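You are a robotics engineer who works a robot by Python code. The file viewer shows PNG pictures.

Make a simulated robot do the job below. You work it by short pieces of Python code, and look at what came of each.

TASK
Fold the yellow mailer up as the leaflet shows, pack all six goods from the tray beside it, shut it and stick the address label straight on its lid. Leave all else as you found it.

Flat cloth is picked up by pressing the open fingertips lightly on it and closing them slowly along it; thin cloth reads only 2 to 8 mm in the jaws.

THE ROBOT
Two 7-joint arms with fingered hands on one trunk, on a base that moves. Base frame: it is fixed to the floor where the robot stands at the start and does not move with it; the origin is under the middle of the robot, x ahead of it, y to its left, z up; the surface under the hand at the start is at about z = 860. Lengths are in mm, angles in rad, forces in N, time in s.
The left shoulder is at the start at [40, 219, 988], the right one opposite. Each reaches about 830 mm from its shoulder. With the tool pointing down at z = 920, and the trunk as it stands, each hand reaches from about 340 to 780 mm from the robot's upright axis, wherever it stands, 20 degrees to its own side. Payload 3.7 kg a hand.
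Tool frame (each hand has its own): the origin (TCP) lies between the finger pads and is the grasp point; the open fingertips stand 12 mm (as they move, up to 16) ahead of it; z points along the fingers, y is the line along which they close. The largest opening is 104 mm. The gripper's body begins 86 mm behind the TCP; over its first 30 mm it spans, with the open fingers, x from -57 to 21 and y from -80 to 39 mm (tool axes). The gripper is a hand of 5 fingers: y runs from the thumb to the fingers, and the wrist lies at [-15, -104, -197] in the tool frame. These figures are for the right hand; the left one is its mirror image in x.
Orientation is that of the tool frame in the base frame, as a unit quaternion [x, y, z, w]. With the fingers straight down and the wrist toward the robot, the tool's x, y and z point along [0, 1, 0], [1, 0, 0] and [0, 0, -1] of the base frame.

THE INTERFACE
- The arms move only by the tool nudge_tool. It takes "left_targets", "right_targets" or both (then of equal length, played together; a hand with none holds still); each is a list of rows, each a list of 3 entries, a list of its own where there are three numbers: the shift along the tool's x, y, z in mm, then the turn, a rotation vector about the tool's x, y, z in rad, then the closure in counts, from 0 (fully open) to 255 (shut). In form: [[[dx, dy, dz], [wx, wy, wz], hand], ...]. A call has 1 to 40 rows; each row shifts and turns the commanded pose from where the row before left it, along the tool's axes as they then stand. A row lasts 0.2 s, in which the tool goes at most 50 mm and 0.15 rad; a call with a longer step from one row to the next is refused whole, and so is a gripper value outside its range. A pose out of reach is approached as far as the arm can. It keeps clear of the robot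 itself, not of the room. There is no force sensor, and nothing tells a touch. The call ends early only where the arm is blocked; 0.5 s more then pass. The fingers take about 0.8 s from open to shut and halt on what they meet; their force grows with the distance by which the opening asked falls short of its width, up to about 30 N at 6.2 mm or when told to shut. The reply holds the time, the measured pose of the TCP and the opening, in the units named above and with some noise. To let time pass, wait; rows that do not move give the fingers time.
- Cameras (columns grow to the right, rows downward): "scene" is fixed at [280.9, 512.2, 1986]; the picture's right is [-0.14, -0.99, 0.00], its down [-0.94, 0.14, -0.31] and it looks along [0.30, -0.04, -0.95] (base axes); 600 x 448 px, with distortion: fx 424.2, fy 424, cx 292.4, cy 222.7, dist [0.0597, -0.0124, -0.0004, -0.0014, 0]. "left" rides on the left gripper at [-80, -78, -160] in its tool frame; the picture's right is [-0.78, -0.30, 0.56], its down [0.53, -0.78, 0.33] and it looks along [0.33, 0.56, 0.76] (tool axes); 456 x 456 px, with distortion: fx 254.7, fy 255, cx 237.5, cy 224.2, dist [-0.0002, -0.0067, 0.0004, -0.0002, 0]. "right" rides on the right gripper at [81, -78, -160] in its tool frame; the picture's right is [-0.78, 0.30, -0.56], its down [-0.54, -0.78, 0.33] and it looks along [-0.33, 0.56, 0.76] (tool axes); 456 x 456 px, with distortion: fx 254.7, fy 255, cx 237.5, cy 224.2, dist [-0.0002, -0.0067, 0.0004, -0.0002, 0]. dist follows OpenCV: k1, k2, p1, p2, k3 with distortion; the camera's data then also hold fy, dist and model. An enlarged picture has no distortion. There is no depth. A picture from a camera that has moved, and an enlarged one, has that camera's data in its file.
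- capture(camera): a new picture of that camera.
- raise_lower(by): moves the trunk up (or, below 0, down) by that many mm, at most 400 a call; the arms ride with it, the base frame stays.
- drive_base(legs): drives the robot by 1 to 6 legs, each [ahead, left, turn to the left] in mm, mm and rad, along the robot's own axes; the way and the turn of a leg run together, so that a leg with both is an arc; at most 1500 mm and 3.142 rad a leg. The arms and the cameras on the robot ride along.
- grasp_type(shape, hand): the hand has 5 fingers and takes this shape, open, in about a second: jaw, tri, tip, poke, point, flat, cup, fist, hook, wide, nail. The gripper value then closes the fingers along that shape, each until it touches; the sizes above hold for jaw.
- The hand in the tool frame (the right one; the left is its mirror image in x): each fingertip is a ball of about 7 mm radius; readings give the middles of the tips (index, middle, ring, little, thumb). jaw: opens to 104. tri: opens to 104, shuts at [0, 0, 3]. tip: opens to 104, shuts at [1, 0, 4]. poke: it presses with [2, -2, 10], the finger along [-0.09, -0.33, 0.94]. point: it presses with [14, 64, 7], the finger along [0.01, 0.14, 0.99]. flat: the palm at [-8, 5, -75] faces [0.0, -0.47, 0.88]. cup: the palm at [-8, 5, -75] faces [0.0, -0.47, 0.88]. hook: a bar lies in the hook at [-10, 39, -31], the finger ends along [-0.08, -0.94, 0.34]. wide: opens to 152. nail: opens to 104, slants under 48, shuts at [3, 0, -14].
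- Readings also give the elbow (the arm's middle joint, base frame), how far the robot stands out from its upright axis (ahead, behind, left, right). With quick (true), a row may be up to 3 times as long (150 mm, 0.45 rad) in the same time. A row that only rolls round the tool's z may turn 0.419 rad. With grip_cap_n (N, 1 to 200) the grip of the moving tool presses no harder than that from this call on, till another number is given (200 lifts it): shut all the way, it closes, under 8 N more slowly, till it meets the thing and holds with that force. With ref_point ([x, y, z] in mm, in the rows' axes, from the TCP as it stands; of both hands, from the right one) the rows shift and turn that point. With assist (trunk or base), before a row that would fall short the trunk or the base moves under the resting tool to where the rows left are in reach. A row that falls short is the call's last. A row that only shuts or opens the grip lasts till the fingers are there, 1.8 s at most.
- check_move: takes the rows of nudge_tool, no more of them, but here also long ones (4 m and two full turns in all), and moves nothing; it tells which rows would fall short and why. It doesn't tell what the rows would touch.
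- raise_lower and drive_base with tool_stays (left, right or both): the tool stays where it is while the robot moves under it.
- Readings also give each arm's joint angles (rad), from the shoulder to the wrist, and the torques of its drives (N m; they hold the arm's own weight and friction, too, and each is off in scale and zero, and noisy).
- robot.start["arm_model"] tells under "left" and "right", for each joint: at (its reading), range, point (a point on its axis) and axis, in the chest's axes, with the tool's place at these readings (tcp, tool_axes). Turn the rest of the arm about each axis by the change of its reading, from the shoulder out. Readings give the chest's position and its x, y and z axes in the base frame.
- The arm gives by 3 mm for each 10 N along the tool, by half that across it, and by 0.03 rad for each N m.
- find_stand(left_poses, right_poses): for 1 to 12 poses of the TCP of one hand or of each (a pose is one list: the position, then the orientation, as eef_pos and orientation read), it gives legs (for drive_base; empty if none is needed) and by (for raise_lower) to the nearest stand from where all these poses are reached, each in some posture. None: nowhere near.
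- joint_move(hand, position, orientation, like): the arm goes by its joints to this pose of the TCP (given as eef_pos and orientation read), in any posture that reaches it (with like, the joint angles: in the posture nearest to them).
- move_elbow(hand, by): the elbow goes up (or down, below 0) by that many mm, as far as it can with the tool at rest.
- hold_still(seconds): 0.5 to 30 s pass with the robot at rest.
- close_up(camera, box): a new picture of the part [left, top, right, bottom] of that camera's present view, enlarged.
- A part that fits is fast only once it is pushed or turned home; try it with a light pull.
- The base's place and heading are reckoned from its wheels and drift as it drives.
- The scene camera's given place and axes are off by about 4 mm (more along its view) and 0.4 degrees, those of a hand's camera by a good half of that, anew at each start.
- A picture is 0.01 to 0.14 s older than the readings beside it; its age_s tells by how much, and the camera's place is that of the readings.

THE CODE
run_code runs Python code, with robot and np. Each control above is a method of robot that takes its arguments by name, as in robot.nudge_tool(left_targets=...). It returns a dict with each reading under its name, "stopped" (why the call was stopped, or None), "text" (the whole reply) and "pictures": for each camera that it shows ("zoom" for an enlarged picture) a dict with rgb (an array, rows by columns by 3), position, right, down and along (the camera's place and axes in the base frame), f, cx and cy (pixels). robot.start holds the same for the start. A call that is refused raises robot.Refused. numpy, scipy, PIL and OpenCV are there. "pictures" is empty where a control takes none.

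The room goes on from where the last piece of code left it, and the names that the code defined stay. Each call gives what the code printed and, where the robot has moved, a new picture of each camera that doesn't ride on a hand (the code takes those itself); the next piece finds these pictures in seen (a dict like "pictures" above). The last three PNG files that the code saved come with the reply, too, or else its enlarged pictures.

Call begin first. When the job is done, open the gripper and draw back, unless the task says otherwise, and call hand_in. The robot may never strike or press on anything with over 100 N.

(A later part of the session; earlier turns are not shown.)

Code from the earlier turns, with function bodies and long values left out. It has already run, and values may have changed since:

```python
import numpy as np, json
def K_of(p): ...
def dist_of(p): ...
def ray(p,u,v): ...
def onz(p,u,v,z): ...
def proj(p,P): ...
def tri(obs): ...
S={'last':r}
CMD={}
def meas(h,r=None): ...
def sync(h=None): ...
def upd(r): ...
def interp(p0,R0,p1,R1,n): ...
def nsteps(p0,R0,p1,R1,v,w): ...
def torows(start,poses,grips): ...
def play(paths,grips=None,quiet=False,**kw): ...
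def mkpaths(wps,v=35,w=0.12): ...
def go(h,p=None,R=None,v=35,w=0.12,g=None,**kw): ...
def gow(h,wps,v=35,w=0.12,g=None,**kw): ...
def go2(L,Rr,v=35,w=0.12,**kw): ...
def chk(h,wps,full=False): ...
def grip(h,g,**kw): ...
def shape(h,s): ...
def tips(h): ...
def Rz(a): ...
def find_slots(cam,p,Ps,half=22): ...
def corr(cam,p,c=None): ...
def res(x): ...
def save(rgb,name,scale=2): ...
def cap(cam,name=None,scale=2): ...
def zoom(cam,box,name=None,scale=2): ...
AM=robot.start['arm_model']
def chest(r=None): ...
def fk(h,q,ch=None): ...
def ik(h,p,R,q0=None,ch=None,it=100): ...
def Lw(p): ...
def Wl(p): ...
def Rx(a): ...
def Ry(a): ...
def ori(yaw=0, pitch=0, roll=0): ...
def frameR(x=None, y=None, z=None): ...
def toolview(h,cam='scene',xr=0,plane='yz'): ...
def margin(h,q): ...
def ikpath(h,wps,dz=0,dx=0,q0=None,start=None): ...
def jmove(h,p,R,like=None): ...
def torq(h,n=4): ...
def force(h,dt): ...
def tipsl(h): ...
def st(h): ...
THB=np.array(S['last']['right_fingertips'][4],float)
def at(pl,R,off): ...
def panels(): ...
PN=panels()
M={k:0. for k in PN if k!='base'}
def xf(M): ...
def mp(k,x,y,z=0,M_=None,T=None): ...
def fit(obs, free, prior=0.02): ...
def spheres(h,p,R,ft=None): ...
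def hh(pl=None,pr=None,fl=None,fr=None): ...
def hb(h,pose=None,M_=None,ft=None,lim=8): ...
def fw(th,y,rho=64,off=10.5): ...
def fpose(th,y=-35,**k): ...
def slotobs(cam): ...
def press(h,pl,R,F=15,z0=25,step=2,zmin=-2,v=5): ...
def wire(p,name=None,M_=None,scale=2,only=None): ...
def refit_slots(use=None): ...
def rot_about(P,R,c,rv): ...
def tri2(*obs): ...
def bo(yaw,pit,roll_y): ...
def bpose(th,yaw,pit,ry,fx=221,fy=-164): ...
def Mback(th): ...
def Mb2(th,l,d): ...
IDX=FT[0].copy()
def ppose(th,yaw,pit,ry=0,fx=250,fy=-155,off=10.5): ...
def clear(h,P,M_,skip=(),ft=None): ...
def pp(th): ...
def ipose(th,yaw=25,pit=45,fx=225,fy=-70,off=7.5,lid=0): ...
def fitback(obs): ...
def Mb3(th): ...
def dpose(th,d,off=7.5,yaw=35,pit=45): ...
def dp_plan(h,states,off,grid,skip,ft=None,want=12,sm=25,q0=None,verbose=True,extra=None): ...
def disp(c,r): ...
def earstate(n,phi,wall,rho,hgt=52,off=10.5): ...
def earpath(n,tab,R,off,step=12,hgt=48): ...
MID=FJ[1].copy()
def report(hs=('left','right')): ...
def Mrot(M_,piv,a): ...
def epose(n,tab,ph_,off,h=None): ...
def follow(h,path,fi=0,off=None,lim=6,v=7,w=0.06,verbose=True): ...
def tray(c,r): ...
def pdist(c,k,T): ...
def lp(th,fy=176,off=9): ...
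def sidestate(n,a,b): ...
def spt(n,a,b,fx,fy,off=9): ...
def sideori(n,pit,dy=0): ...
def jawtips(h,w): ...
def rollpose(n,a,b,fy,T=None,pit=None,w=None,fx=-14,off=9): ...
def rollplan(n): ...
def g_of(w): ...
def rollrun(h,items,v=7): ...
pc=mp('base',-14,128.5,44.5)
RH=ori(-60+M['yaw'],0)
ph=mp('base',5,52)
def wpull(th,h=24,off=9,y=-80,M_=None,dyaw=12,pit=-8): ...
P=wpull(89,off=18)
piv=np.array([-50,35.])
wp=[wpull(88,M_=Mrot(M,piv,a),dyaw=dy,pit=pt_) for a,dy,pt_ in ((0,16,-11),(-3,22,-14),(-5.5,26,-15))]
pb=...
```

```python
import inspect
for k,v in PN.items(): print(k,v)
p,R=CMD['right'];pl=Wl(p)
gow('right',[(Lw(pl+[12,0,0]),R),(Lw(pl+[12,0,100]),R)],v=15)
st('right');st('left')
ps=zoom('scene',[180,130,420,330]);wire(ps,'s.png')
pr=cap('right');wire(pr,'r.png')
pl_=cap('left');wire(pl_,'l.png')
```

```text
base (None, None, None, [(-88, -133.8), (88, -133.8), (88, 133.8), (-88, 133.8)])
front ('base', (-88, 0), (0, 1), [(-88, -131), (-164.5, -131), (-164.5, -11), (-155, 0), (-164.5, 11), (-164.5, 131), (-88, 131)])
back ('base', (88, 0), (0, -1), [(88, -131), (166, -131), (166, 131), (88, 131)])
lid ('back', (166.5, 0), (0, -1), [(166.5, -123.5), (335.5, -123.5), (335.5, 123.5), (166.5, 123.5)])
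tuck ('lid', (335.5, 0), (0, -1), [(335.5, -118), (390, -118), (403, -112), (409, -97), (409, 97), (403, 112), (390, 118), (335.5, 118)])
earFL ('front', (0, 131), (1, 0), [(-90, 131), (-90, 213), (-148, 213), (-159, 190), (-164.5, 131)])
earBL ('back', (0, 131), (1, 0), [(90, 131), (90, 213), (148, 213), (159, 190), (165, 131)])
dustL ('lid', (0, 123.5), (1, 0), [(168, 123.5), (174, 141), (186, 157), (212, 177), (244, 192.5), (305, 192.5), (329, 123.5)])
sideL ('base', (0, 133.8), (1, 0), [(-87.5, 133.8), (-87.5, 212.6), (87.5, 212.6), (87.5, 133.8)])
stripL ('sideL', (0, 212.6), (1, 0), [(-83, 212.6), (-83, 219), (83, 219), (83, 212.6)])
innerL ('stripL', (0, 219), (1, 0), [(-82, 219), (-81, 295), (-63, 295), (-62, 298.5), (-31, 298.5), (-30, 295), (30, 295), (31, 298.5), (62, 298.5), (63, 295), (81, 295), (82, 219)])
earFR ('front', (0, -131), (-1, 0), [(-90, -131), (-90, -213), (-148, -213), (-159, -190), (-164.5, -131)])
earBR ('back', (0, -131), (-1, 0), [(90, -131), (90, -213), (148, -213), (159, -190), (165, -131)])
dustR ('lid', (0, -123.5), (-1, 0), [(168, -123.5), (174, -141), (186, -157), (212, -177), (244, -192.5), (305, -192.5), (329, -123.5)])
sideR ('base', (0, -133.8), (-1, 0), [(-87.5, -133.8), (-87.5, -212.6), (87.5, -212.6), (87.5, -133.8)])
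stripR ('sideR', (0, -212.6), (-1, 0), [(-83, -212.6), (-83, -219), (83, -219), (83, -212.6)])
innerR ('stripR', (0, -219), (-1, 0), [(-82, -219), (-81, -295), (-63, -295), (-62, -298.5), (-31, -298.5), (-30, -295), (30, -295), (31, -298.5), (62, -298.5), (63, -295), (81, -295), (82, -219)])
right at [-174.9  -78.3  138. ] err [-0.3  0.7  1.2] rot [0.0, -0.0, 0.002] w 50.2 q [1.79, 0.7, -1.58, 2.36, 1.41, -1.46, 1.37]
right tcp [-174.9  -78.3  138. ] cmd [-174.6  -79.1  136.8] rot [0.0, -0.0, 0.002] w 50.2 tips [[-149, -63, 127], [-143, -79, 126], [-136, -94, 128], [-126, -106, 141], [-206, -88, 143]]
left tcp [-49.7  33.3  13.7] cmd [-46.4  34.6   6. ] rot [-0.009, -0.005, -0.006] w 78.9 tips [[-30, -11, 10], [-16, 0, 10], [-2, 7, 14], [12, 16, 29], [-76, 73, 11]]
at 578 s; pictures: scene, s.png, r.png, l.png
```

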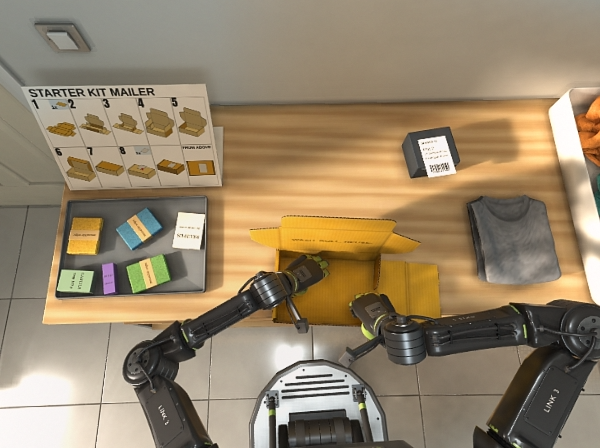

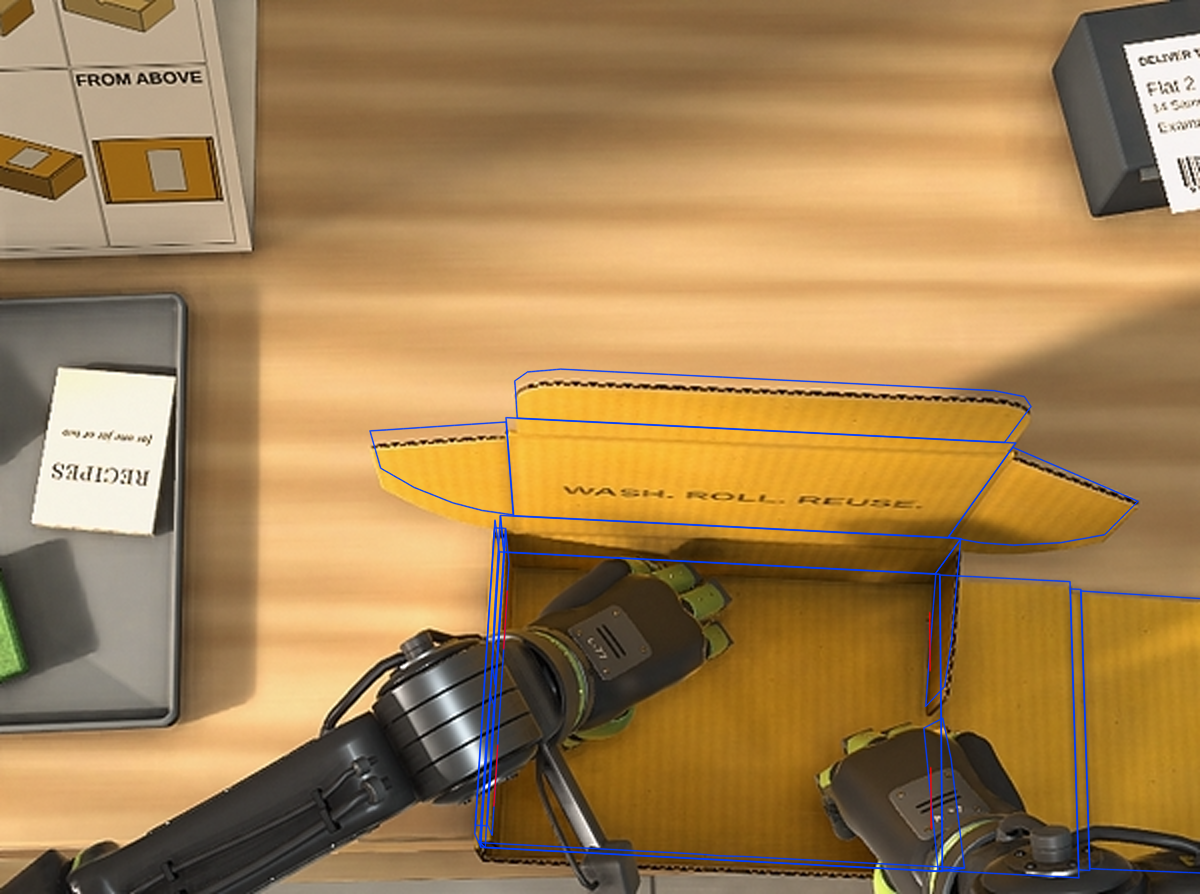

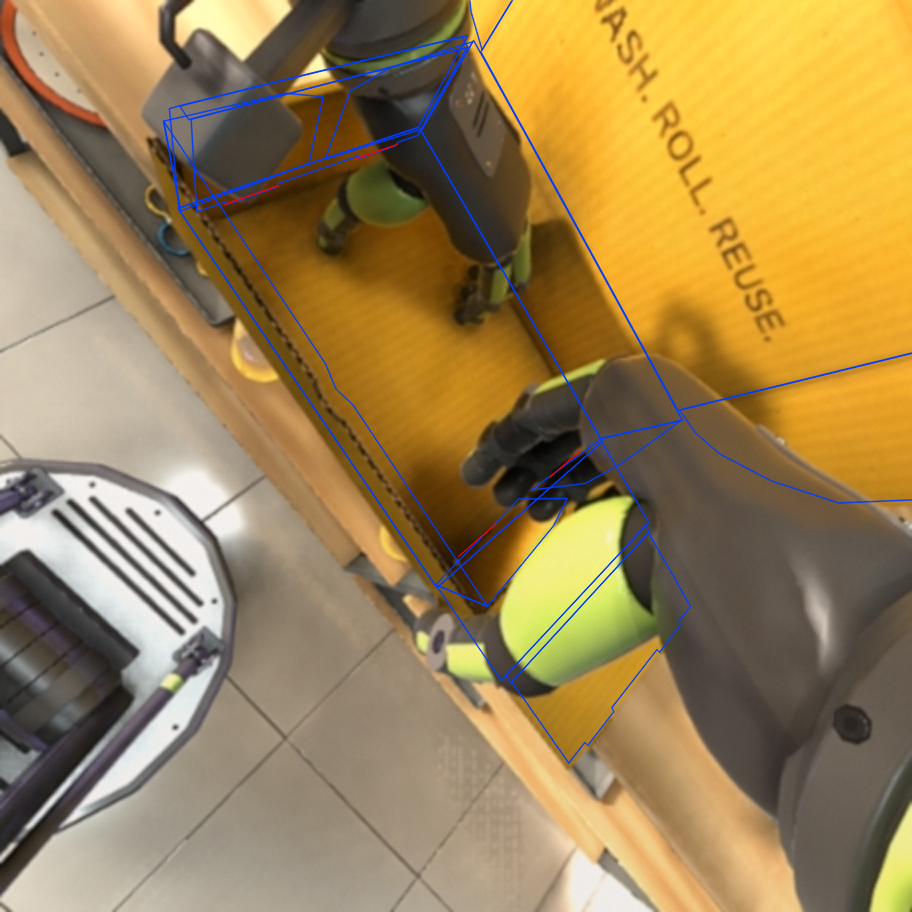

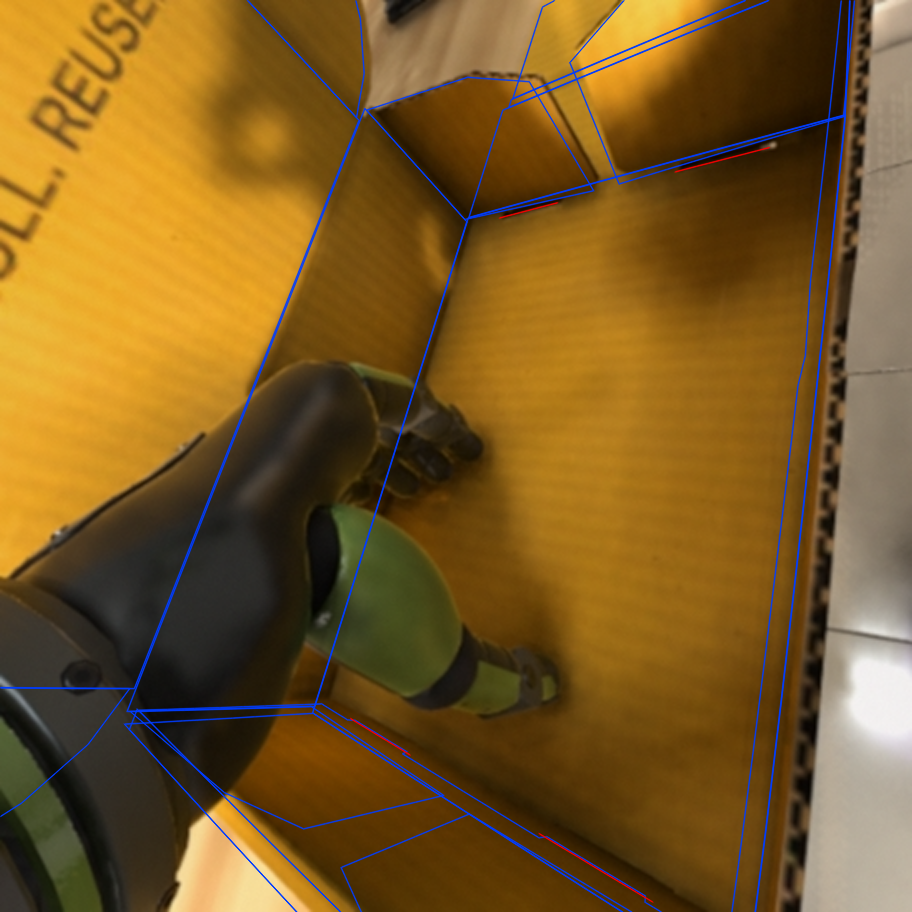

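```python
print(chk('right',[(Lw([-170,-330,170]),ori(50,10))]))
go('right',Lw([-170,-330,170]),ori(50,10))
ps=zoom('scene',[240,200,460,340]);wire(ps,'s.png')
pr=cap('right');wire(pr,'r.png')
pl_=zoom('left',[140,0,456,150]);wire(pl_,'l.png')
```

```text
right every row is in reach
True
right at [-168.5 -329.5  170.8] err [1.5 0.5 0.8] rot [0.0, -0.002, -0.001] w 50.2 q [1.77, 1.83, -1.56, 2.18, 2.07, -1.05, -0.58]
at 581 s; pictures: scene, s.png, r.png, l.png
```

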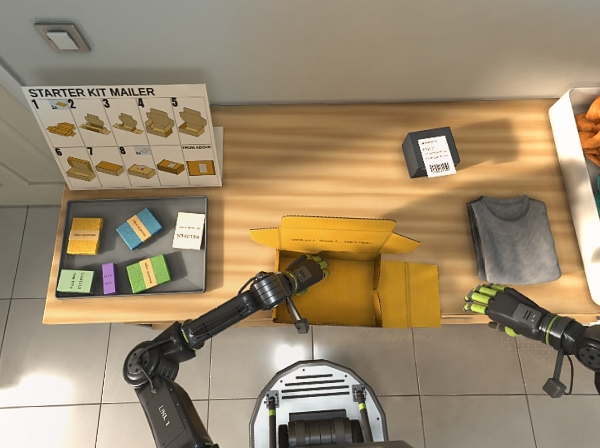

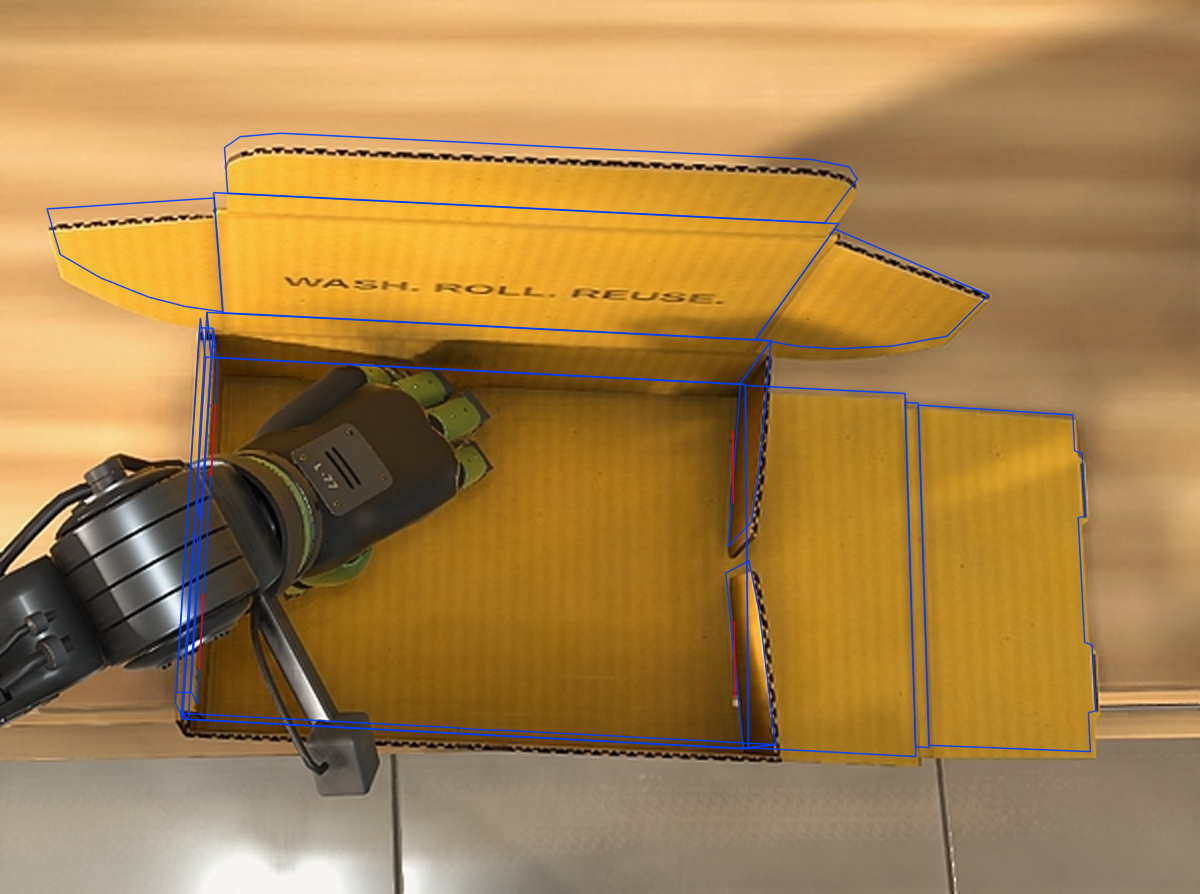

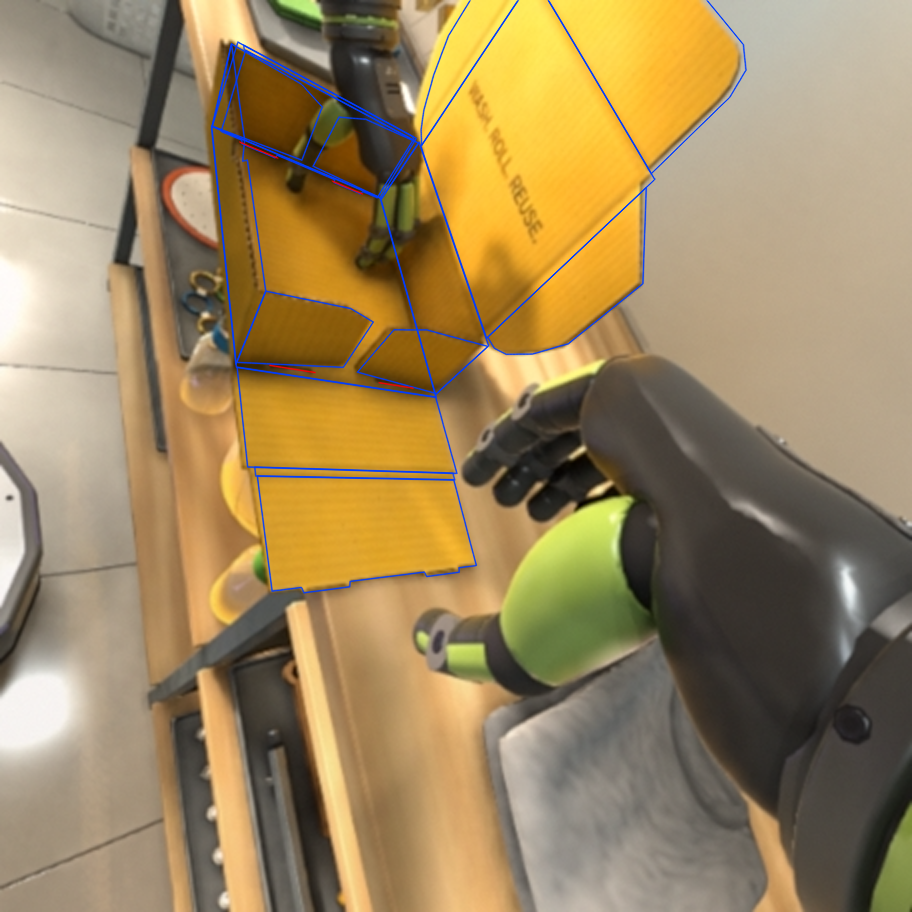

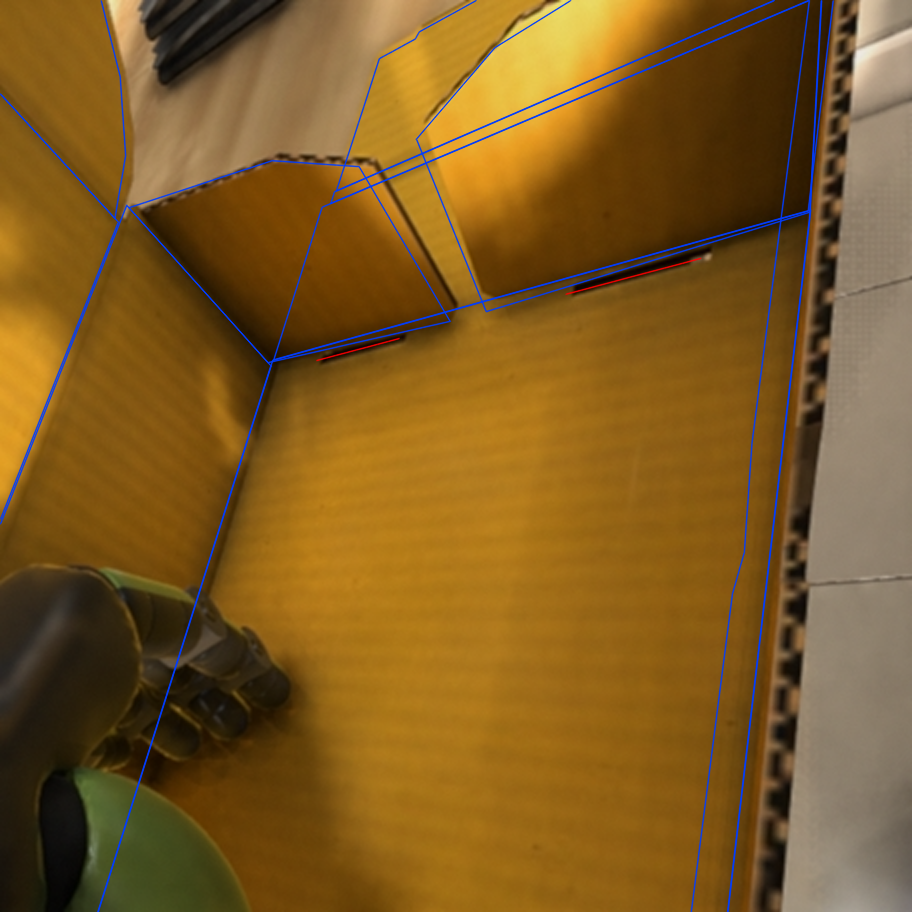

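```python
fit([(ps,1096,758,'innerR',-81,-295),(ps,1077,421,'innerR',81,-295),(ps,921,765,'sideR',-87.5,-212.6),(ps,218,375,'base',86.5,125,1.5),(ps,187,733,'front',-164.5,131),(ps,778,758,'front',-164.5,-131),
 (pr,270,591,'innerR',-81,-295),(pr,476,567,'innerR',81,-295),(pr,243,467,'sideR',-87.5,-212.6),(pl_,572,289,'base',-28.5,-127.5,1.5),(pl_,710,253,'base',-64.3,-127.5,1.5),(pl_,404,337,'base',28.5,-127.5,1.5)],['x','y','yaw','front'])
fit([(ps,215,212,'lid',335.5,123.5),(ps,52,228,'dustL',305,192.5),(ps,987,300,'dustR',305,-192.5),(ps,836,237,'dustR',329,-123.5),(pr,640,284,'dustR',305,-192.5),(pr,642,187,'dustR',329,-123.5),(ps,265,151,'tuck',409,97),(ps,817,169,'tuck',409,-97)],['back','lid','tuck','dustL','dustR'],prior=0.3)
wire(ps,'s.png');wire(pr,'r.png')
```

```text
{'x': -68.1, 'y': -12.7, 'yaw': -5.9, 'front': 85.3} res [1.7 2.6 1.6 2.3 1.6 0.4 1.6 2.1 1.  1.7 2.  1.8]
{'back': 87.4, 'lid': 1.4, 'tuck': 0.6, 'dustL': 0.7, 'dustR': 13.0} res [2.  3.1 0.5 1.1 0.7 1.6 5.  2.4]
at 581 s; pictures: s.png, r.png
```

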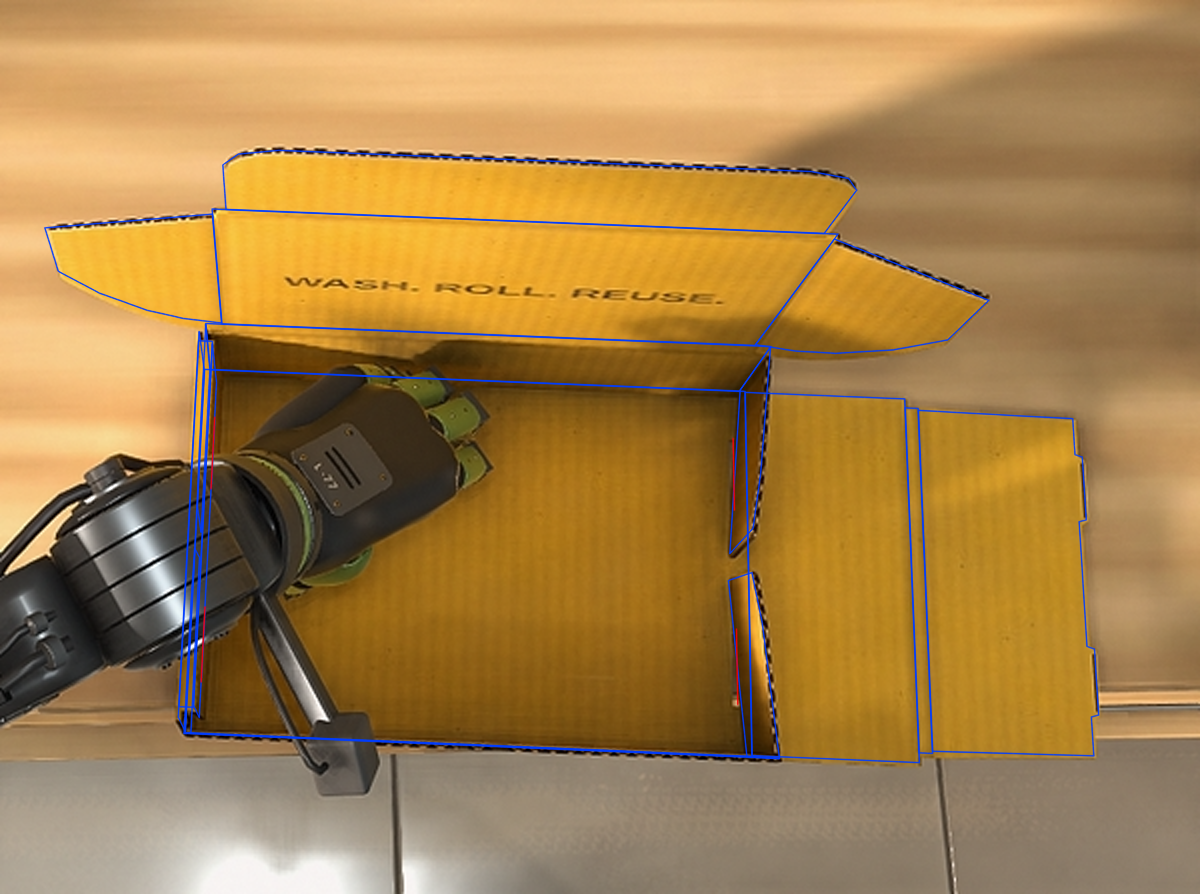

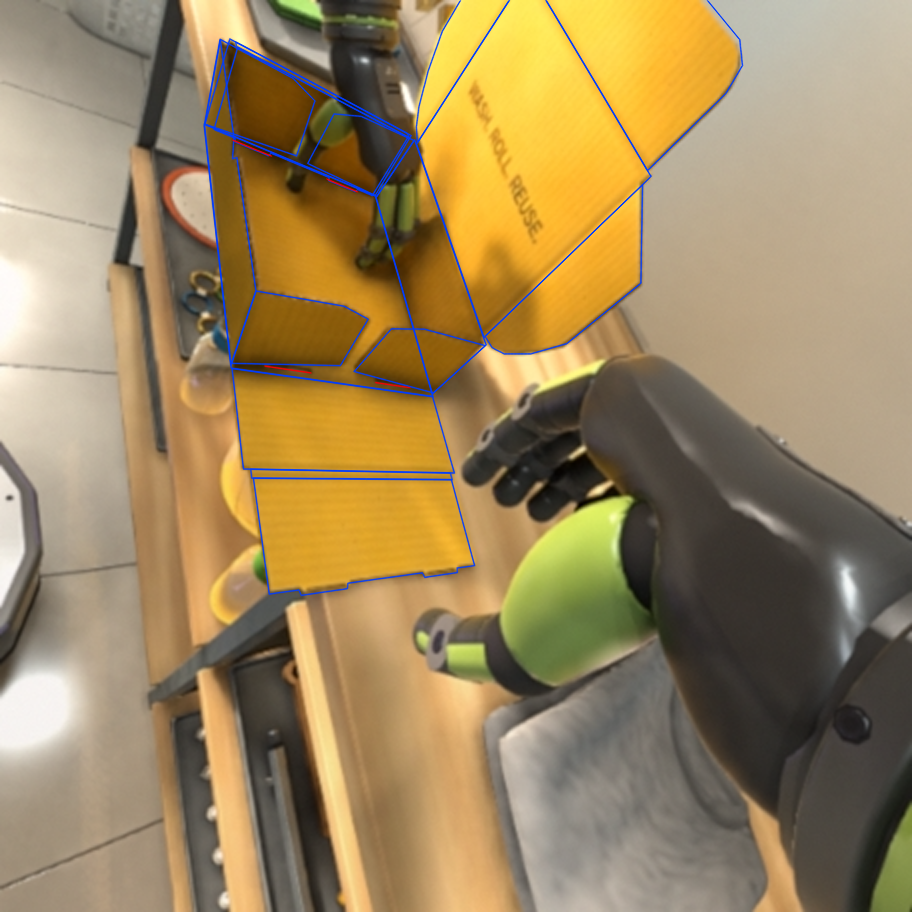

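```python
# reseat the left hand
p,R=CMD['left'];pl=Wl(p)
go('left',Lw([pl[0],pl[1],22]),v=8,quiet=True)
tg=mp('base',3,52);print(tg)
Rl=bo(-60,0,0)
print(hb('left',(Lw([tg[0],tg[1],16]),Rl)))
go('left',Lw([tg[0],tg[1],25]),Rl,v=8,quiet=True)
press('left',tg,Rl,F=18)
shape('right','point')
Rp=ori(35,45)
A=mp('dustR',250,-180,9);print(A)
for d in (-50,0,28):
    P=at(A+[d,0,0],Rp,IDX);print(d,hb('right',P),hh(pr=P))
print(chk('right',[at(A+[-50,0,0],Rp,IDX),at(A+[28,0,0],Rp,IDX)]))
```

```text
[-59.7  38.7   1.3]
{'base': (1, 17), 'table': (4, 17)}
press left z -1 F [  0.1  -0.9 -20.8]
left tcp [-62.7  36.6  13.6] cmd [-59.7  38.7  -1. ] rot [-0.007, -0.012, -0.001] w 78.7 tips [[-49, -10, 10], [-34, -1, 11], [-19, 3, 14], [-5, 10, 29], [-83, 81, 10]]
right point [[13.8, 66.3, -1.9], [-9.0, -7.8, -52.3], [-25.7, -10.3, -59.6], [-37.1, -9.5, -61.5], [18.3, 32.6, -28.2]] None
[ -14.8 -195.7  163.6]
-50 {} (205, 6, 17)
0 {'dustR': (-1, 17)} (208, 6, 17)
28 {'dustR': (-1, 16)} (213, 18, 17)
right every row is in reach
True
at 590 s; pictures: scene
```

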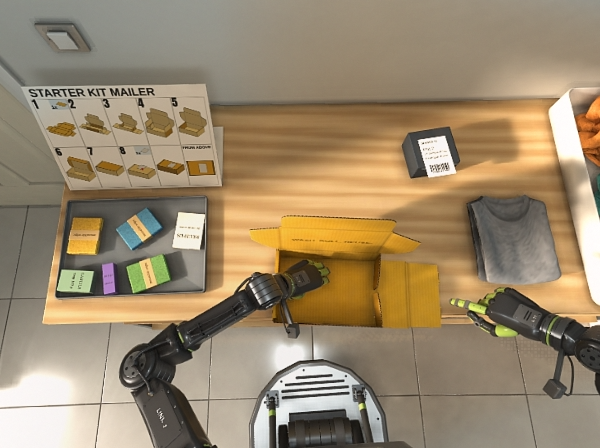

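```python
IDX0=np.array([13.8,66.3,-1.9])
gow('right',[at(A+[-50,0,0],Rp,IDX0)])
gow('right',[at(A+[0,0,0],Rp,IDX0)],v=15,quiet=True)
gow('right',[at(A+[30,2,-1],Rp,IDX0)],v=6)
ps=zoom('scene',[240,200,460,340]);wire(ps,'s0.png')
gow('right',[at(A+[-50,0,0],Rp,IDX0)],v=12)
ps=zoom('scene',[240,200,460,340]);wire(ps,'s.png')
pr=cap('right');wire(pr,'r.png')
```

```text
right at [ -93.8 -232.2  116. ] err [0.4 0.9 0.6] rot [-0.002, -0.001, 0.0] w 95.8 q [2.11, 1.75, -2.55, 2.33, 1.68, 0.13, -0.49]
right at [ -11.9 -231.6  114.8] err [ 2.3 -0.5  0.4] rot [-0.0, -0.002, 0.004] w 95.8 q [1.9, 1.4, -2.35, 2.09, 1.72, 0.3, -0.32]
right at [ -93.  -232.9  115.5] err [1.2 0.2 0.1] rot [0.003, -0.001, 0.001] w 95.8 q [1.82, 1.69, -2.31, 2.32, 1.69, 0.22, -0.47]
at 599 s; pictures: scene, s0.png, s.png, r.png
```

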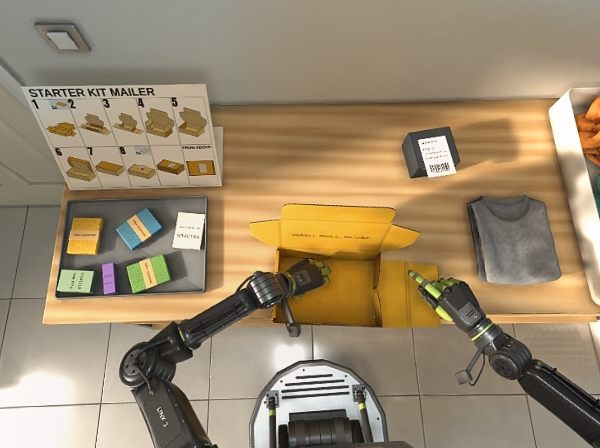

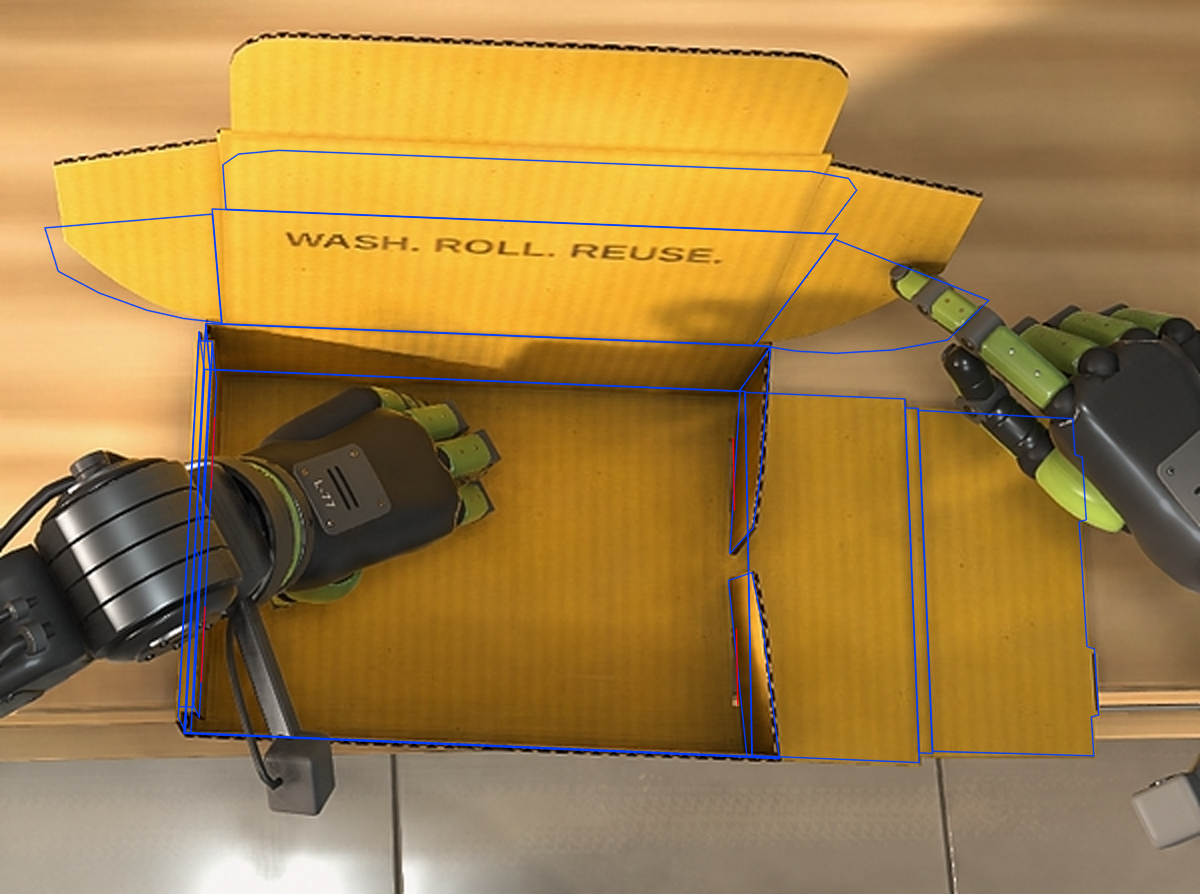

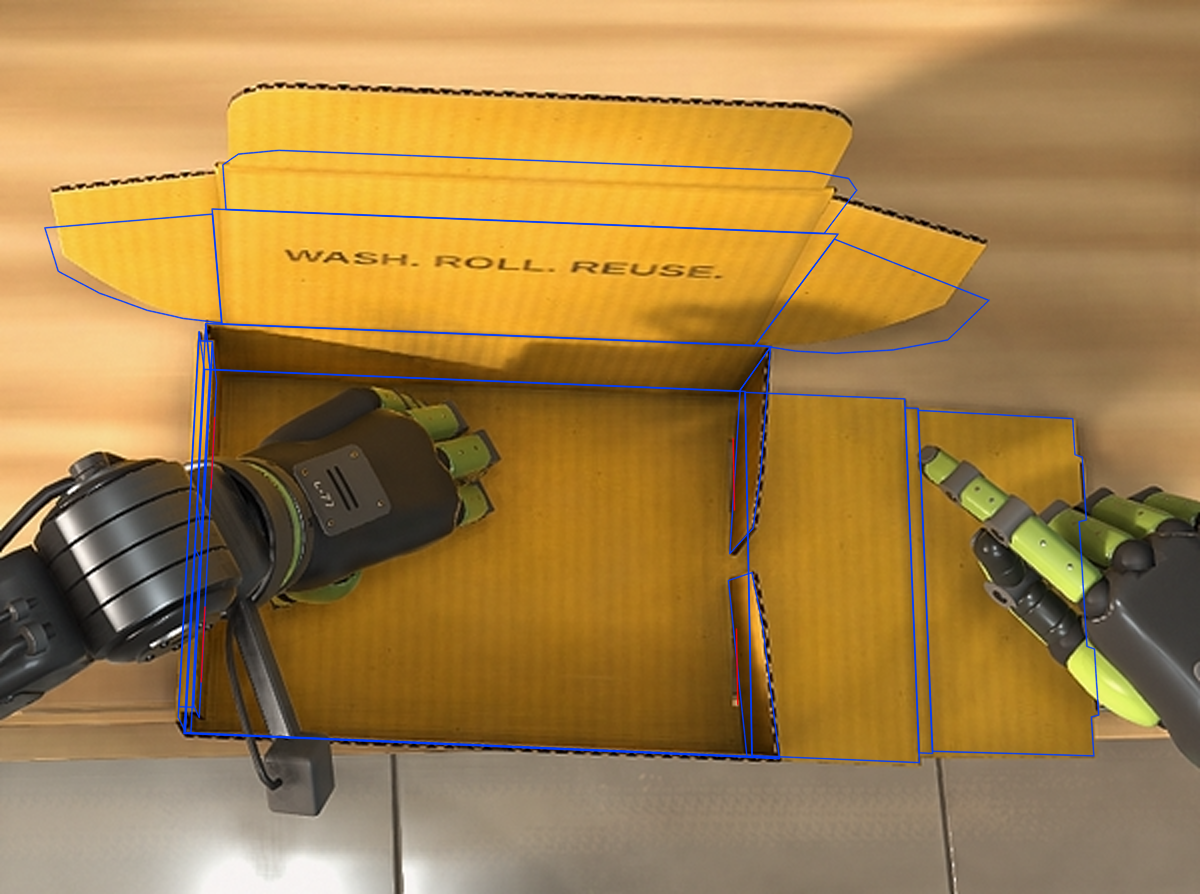

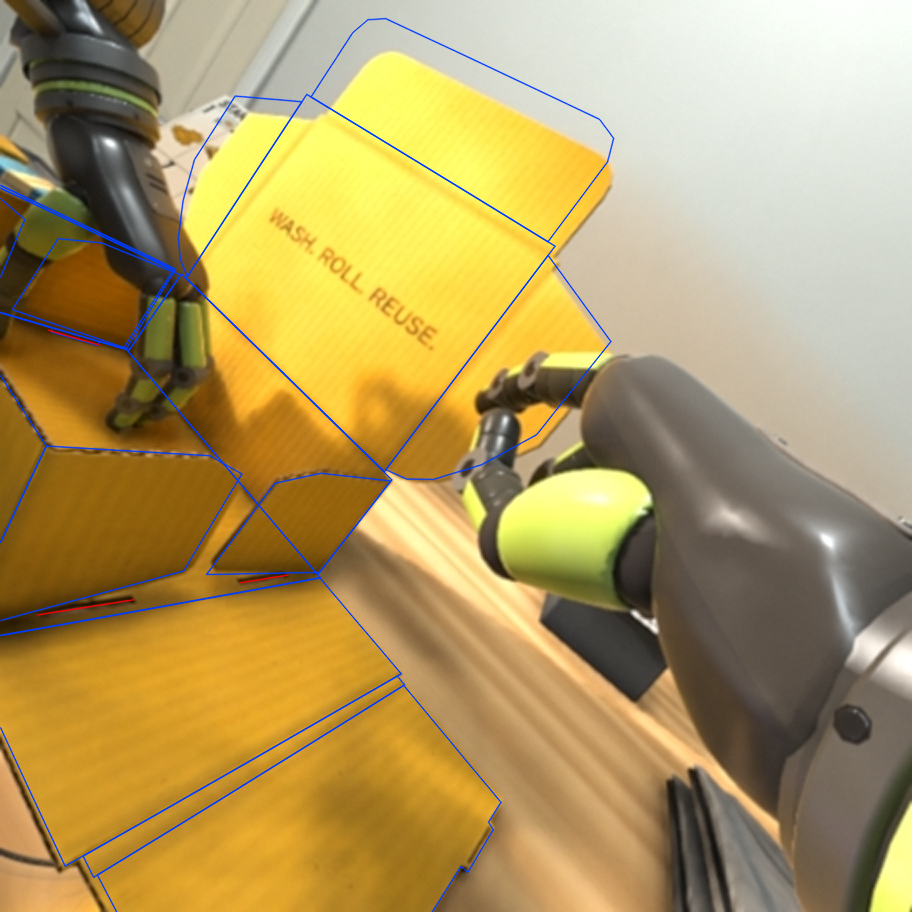

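```python
fit([(ps,216,162,'lid',335.5,123.5),(ps,51,190,'dustL',305,192.5),(ps,986,241,'dustR',305,-192.5),(ps,833,196,'dustR',329,-123.5),(ps,834,187,'lid',335.5,-123.5),(ps,270,85,'tuck',409,97),(ps,812,103,'tuck',409,-97)],['lid','tuck','dustL','dustR'],prior=0.1)
print([np.round(mp('dustR',x,y,M_=dict(M,x=0,y=0,yaw=0)),0).tolist() for x,y in PN['dustR'][3]])
print('corner',mp('innerR',-81,-295),mp('innerR',-76,-282))
edge=lambda y: -140.5+y*0.043
print('edge',edge(-285))
n='R';h='right'
R0=bo(90-20,24,0)
# keep local yaw 70
R0=ori(70,24)
A=mp('innerR',-76,-282);B=mp('innerR',-105,-300)
print(A,B)
```

```text
{'lid': -5.2, 'tuck': 2.0, 'dustL': 0.4, 'dustR': 5.5} res [0.8 1.4 0.9 0.9 0.4 4.3 1.7]
[[92.0, -123.0, 81.0], [91.0, -141.0, 87.0], [91.0, -157.0, 99.0], [93.0, -177.0, 125.0], [96.0, -192.0, 157.0], [104.0, -192.0, 218.0], [114.0, -123.0, 241.0]]
corner [-179.1 -297.7    1.3] [-172.8 -285.3    1.3]
edge -152.755
[-172.8 -285.3    1.3] [-203.5 -300.2    1.3]
at 599 s; pictures: none, as the robot has not moved
```

```python
W0=[(Lw([-150,-320,130]),ori(50,15)),at([B[0],B[1],60],R0,THB),at([B[0],B[1],-10],R0,THB),at([A[0],A[1],-10],R0,THB)]
for q,e,w in ikpath('right',W0): print(np.round(q,2),round(e,3),round(w,3))
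chk('right',W0)
```

```text
[ 1.9  1.8 -1.9  2.2  2.  -0.9 -0.7] 0.0 0.0
[ 1.9  1.8 -2.3  2.1  2.4 -0.8 -1.4] 0.0 0.001
[ 1.9  1.6 -2.5  2.   2.7 -0.7 -1.8] 0.0 0.0
[ 1.7  1.5 -2.4  1.9  2.8 -0.6 -1.9] 0.001 0.001
right every row is in reach
at 599 s; pictures: scene
```

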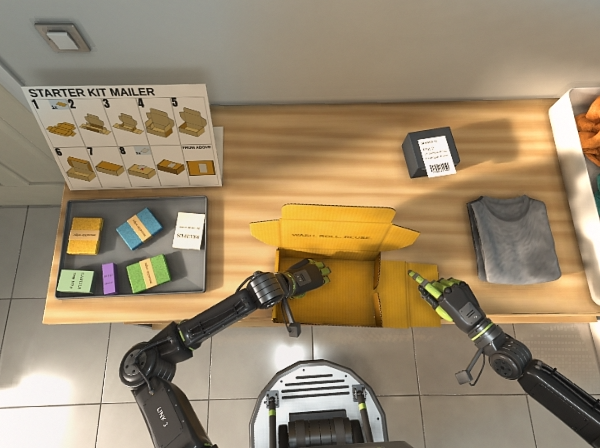

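```python
print(AM['right']['range'])
gow('right',W0[:1])
shape('right','nail');grip('right',150)
print(S['last']['right_fingertips'])
gow('right',W0[1:2],v=25)
st('right')
for P in W0[2:]: print(hb('right',P,lim=15), np.round([Wl(P[0]+P[1].apply(f)) for f in S['last']['right_fingertips']]).tolist())
pr=cap('right');wire(pr,'r.png')
print(S['last']['right_elbow'] if 'right_elbow' in S['last'] else [k for k in S['last']])
```

```text
[[-1.15192, 2.96706], [-0.40143, 2.56563], [-2.56563, 2.56563], [0.03491, 2.51327], [-2.86234, 2.86234], [-2.00713, 2.00713], [-3.00197, 3.00197]]
right at [-147.3 -318.2  128.6] err [ 2.7  1.8 -1.4] rot [0.001, -0.0, -0.003] w 95.8 q [0.17, 2.13, -0.63, 2.16, 0.04, 0.48, 1.46]
right nail [[-0.3, 58.0, 2.5], [-9.2, -4.6, -48.0], [-25.1, -7.4, -57.9], [-37.4, -8.8, -62.7], [1.1, -54.3, 2.7]] None
right at [-147.2 -318.5  128.6] err [ 2.8  1.5 -1.4] rot [0.001, -0.0, -0.003] w 41.4 q [0.17, 2.13, -0.63, 2.16, 0.04, 0.47, 1.45]
[[1.4, 27.7, -13.2], [-9.1, -3.7, -46.7], [-25.2, -6.8, -55.1], [-37.4, -7.9, -61.6], [1.3, -29.8, -15.0]]
right at [-191.4 -268.7   56.7] err [ 0.2  1.7 -1.2] rot [0.002, -0.001, -0.0] w 41.7 q [0.14, 1.83, -0.74, 2.12, -0.11, 0.65, 1.16]
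right tcp [-191.4 -268.7   56.7] cmd [-191.6 -270.5   57.9] rot [0.002, -0.001, -0.0] w 41.7 tips [[-186, -250, 80], [-191, -293, 98], [-178, -304, 104], [-167, -312, 110], [-204, -300, 58]]
{'innerR': (7, 17), 'table': (-18, 33)} [[-186.0, -251.0, 11.0], [-191.0, -295.0, 29.0], [-178.0, -306.0, 36.0], [-167.0, -314.0, 41.0], [-204.0, -301.0, -10.0]]
{'sideR': (13, 17), 'stripR': (8, 17), 'innerR': (1, 32), 'table': (-18, 33)} [[-155.0, -236.0, 11.0], [-160.0, -280.0, 29.0], [-147.0, -291.0, 36.0], [-137.0, -299.0, 41.0], [-173.0, -286.0, -10.0]]
[5.8, -82.5, 1231.7]
at 605 s; pictures: scene, r.png
```

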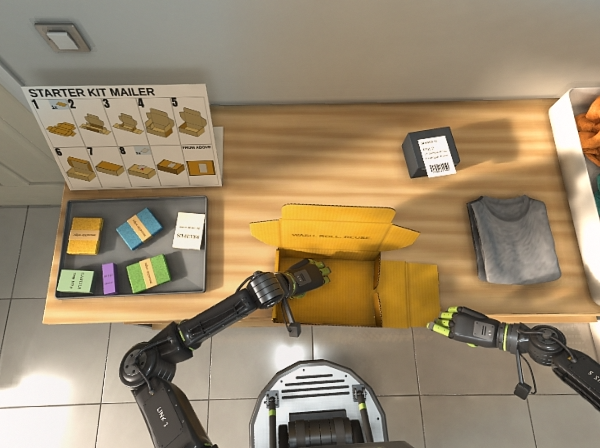

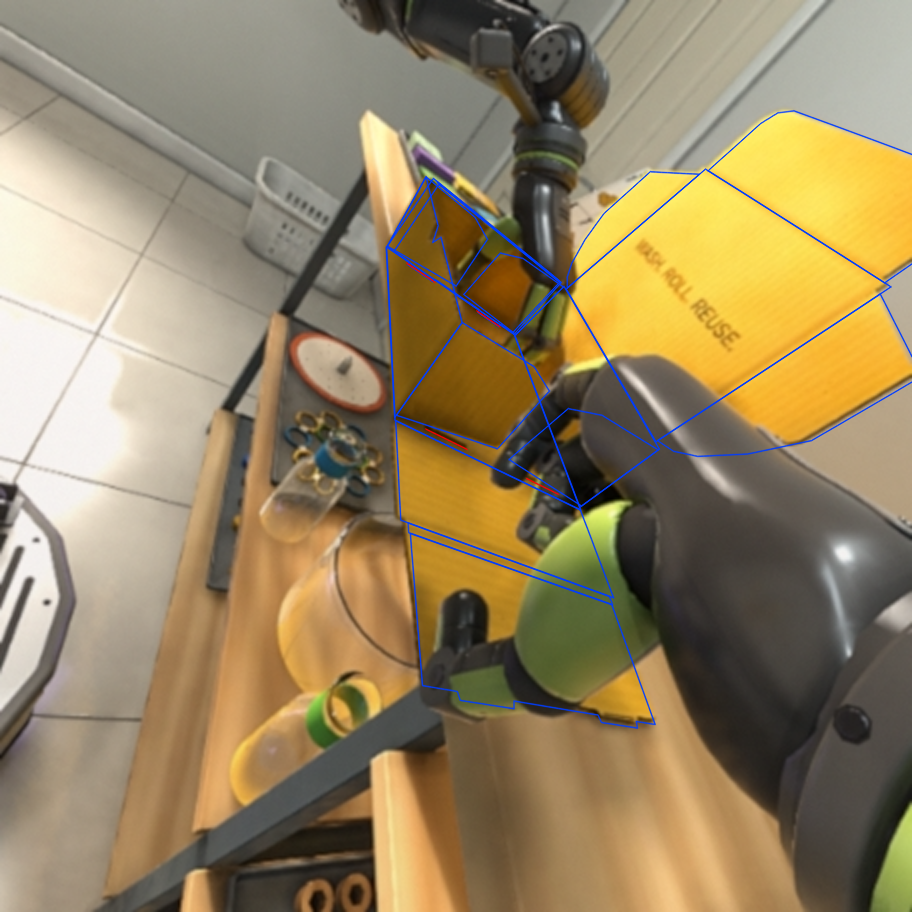

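```python
THB=np.array([1.2,-29.3,-15.0])
L1=[(4,2,-77,283),(9,4,-75,283),(12,6,-62,282),(16,8,-48,281)]
L2=[(24,10,-40,281,24),(34,12,-34,281,22),(46,14,-30,281,20),(58,15,-28,281,17),(70,16,-28,281,14),(80,16,-28,281,12),(88,16,-28,281,10)]
path1=[at(spt('R',a,b,fx,fy),R0,THB) for a,b,fx,fy in L1]
path2=[at(spt('R',a,b,fx,fy),sideori('R',p,4),THB) for a,b,fx,fy,p in L2]
for P,l in zip(path1+path2,L1+L2):
    print(l,Wl(P[0]+P[1].apply(THB)),hb('right',P,sidestate('R',l[0],l[1]),lim=4),hh(pr=P))
RP=rollplan('R')
for P,w,pit,M_ in RP[::2]: print(round(w),round(pit),hb('right',P,M_,jawtips(w) if False else None,lim=-50),hh(pr=P))
allp=W0[2:]+path1+path2
for q,e,w in ikpath('right',allp+[r[0] for r in RP[::2]]): print(np.round(q,2),round(e,3),round(w,3))
chk('right',allp+[r[0] for r in RP[::2]])
```

```text
(4, 2, -77, 283) [-173.9 -286.6    5.1] {'innerR': (0, 33), 'table': (-3, 33)} (229, 15, 16)
(9, 4, -75, 283) [-171.8 -285.7   20.5] {'innerR': (0, 33)} (228, 15, 16)
(12, 6, -62, 282) [-158.6 -284.5   30.2] {'innerR': (0, 33)} (223, 15, 16)
(16, 8, -48, 281) [-144.3 -282.1   42.2] {'innerR': (0, 33)} (218, 15, 16)
(24, 10, -40, 281, 24) [-135.5 -274.9   63.7] {'innerR': (0, 33)} (215, 15, 16)
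(34, 12, -34, 281, 22) [-128.  -261.4   87.8] {'innerR': (0, 33)} (205, 14, 16)
(46, 14, -30, 281, 20) [-121.8 -239.5  112.3] {'innerR': (0, 33)} (188, 6, 16)
(58, 15, -28, 281, 17) [-117.1 -213.6  130.6] {'innerR': (0, 33)} (168, 6, 16)
(70, 16, -28, 281, 14) [-114.  -184.2  142.8] {'innerR': (0, 33)} (146, 6, 16)
(80, 16, -28, 281, 12) [-111.4 -159.2  147.9] {'innerR': (0, 33)} (127, 6, 16)
(88, 16, -28, 281, 10) [-109.3 -138.7  148.8] {'innerR': (0, 33)} (110, 6, 17)
40 55 {} (268, 15, 17)
40 55 {} (240, 14, 17)
48 54 {} (190, 6, 17)
66 48 {} (152, 6, 17)
75 38 {} (124, 6, 17)
70 29 {} (105, 6, 16)
66 17 {} (86, 6, 16)
53 5 {} (75, 6, 15)
35 0 {} (77, 14, 15)
19 0 {} (82, 14, 15)
[ 0.   1.6 -0.7  2.  -0.2  0.6  1.1] 0.0 0.0
[ 0.1  1.5 -0.6  2.  -0.6  0.6  1.4] 0.0 0.0
[ 0.1  1.5 -0.6  2.  -0.5  0.6  1.4] 0.0 0.0
[ 0.1  1.6 -0.6  2.  -0.5  0.6  1.5] 0.0 0.0
[ 0.1  1.5 -0.6  2.  -0.6  0.7  1.6] 0.0 0.0
[ 0.2  1.5 -0.5  2.  -0.7  0.7  1.7] 0.0 0.0
[ 0.3  1.3 -0.5  1.9 -0.8  1.   1.8] 0.001 0.001
[ 0.5  1.3 -0.5  1.9 -0.9  1.   2. ] 0.0 0.0
[ 0.6  1.2 -0.6  2.  -1.   1.1  2.2] 0.0 0.0
[ 0.7  1.1 -0.6  2.  -1.2  1.1  2.4] 0.0 0.0
[ 0.9  1.1 -0.7  2.  -1.3  1.2  2.5] 0.0 0.0
[ 0.9  1.  -0.7  2.  -1.4  1.2  2.6] 0.0 0.0
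[ 1.   0.9 -0.8  2.  -1.4  1.2  2.7] 0.0 0.0
[ 0.2  1.1 -0.3  1.4 -0.4  1.4  1.4] 0.0 0.0
[ 0.2  1.1 -0.3  1.6 -0.4  1.3  1.5] 0.0 0.0
[ 0.3  1.  -0.4  1.7 -0.5  1.1  1.6] 0.0 0.0
[ 0.4  1.  -0.5  1.8 -0.7  1.   1.8] 0.0 0.0
[ 0.6  1.  -0.7  1.9 -0.9  0.9  1.9] 0.001 0.001
[ 0.7  1.  -0.8  1.9 -1.1  0.9  2.1] 0.0 0.0
[ 0.9  1.  -0.9  1.9 -1.3  1.   2.3] 0.0 0.0
[ 1.   0.9 -1.   1.9 -1.5  1.1  2.5] 0.001 0.001
[ 1.   0.9 -1.1  1.9 -1.5  1.2  2.6] 0.0 0.0
[ 1.   0.9 -1.1  1.9 -1.5  1.2  2.5] 0.0 0.0
right every row is in reach
at 605 s; pictures: scene
```

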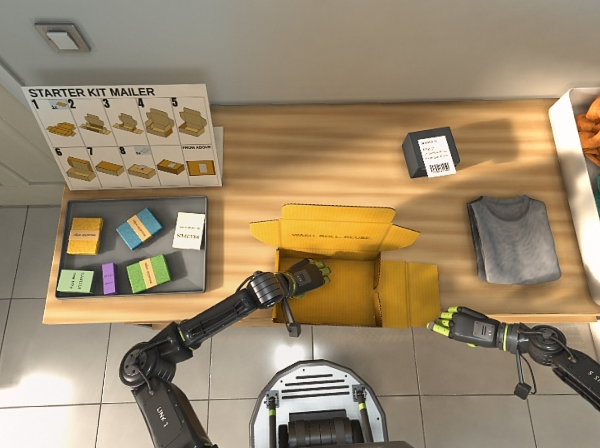

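```python
W1=[at([B[0],B[1],20],R0,THB),at([B[0],B[1],-10],R0,THB)]
follow('right',W1,4,THB,v=10)
follow('right',[at([(A[0]+B[0])/2,(A[1]+B[1])/2,-10],R0,THB),at([A[0],A[1],-10],R0,THB)],4,THB,v=6)
pr=cap('right');wire(pr,'r0.png')
follow('right',path1,4,THB)
pr=cap('right');wire(pr,'r.png',sidestate('R',16,8))
pl_=cap('left');wire(pl_,'l.png',sidestate('R',16,8))
```

```text
[-203.5 -300.2   20. ] lag [ 1.   0.9 -0.2]
   [-203.5 -300.2  -10. ] lag [1.9 1.8 0.5]
   [-188.1 -292.8  -10. ] lag [1.3 0.  1. ]
   [-172.8 -285.3  -10. ] lag [1.  0.5 0.5]
   [-173.9 -286.6    5.1] lag [-0.2  0.2  0.4]
   [-171.8 -285.7   20.5] lag [ 0.9 -1.3  0.9]
   [-158.6 -284.5   30.2] lag [0.9 0.9 1.2]
   [-144.3 -282.1   42.2] lag [1.4 0.  2.2]
at 614 s; pictures: scene, r0.png, r.png, l.png
```

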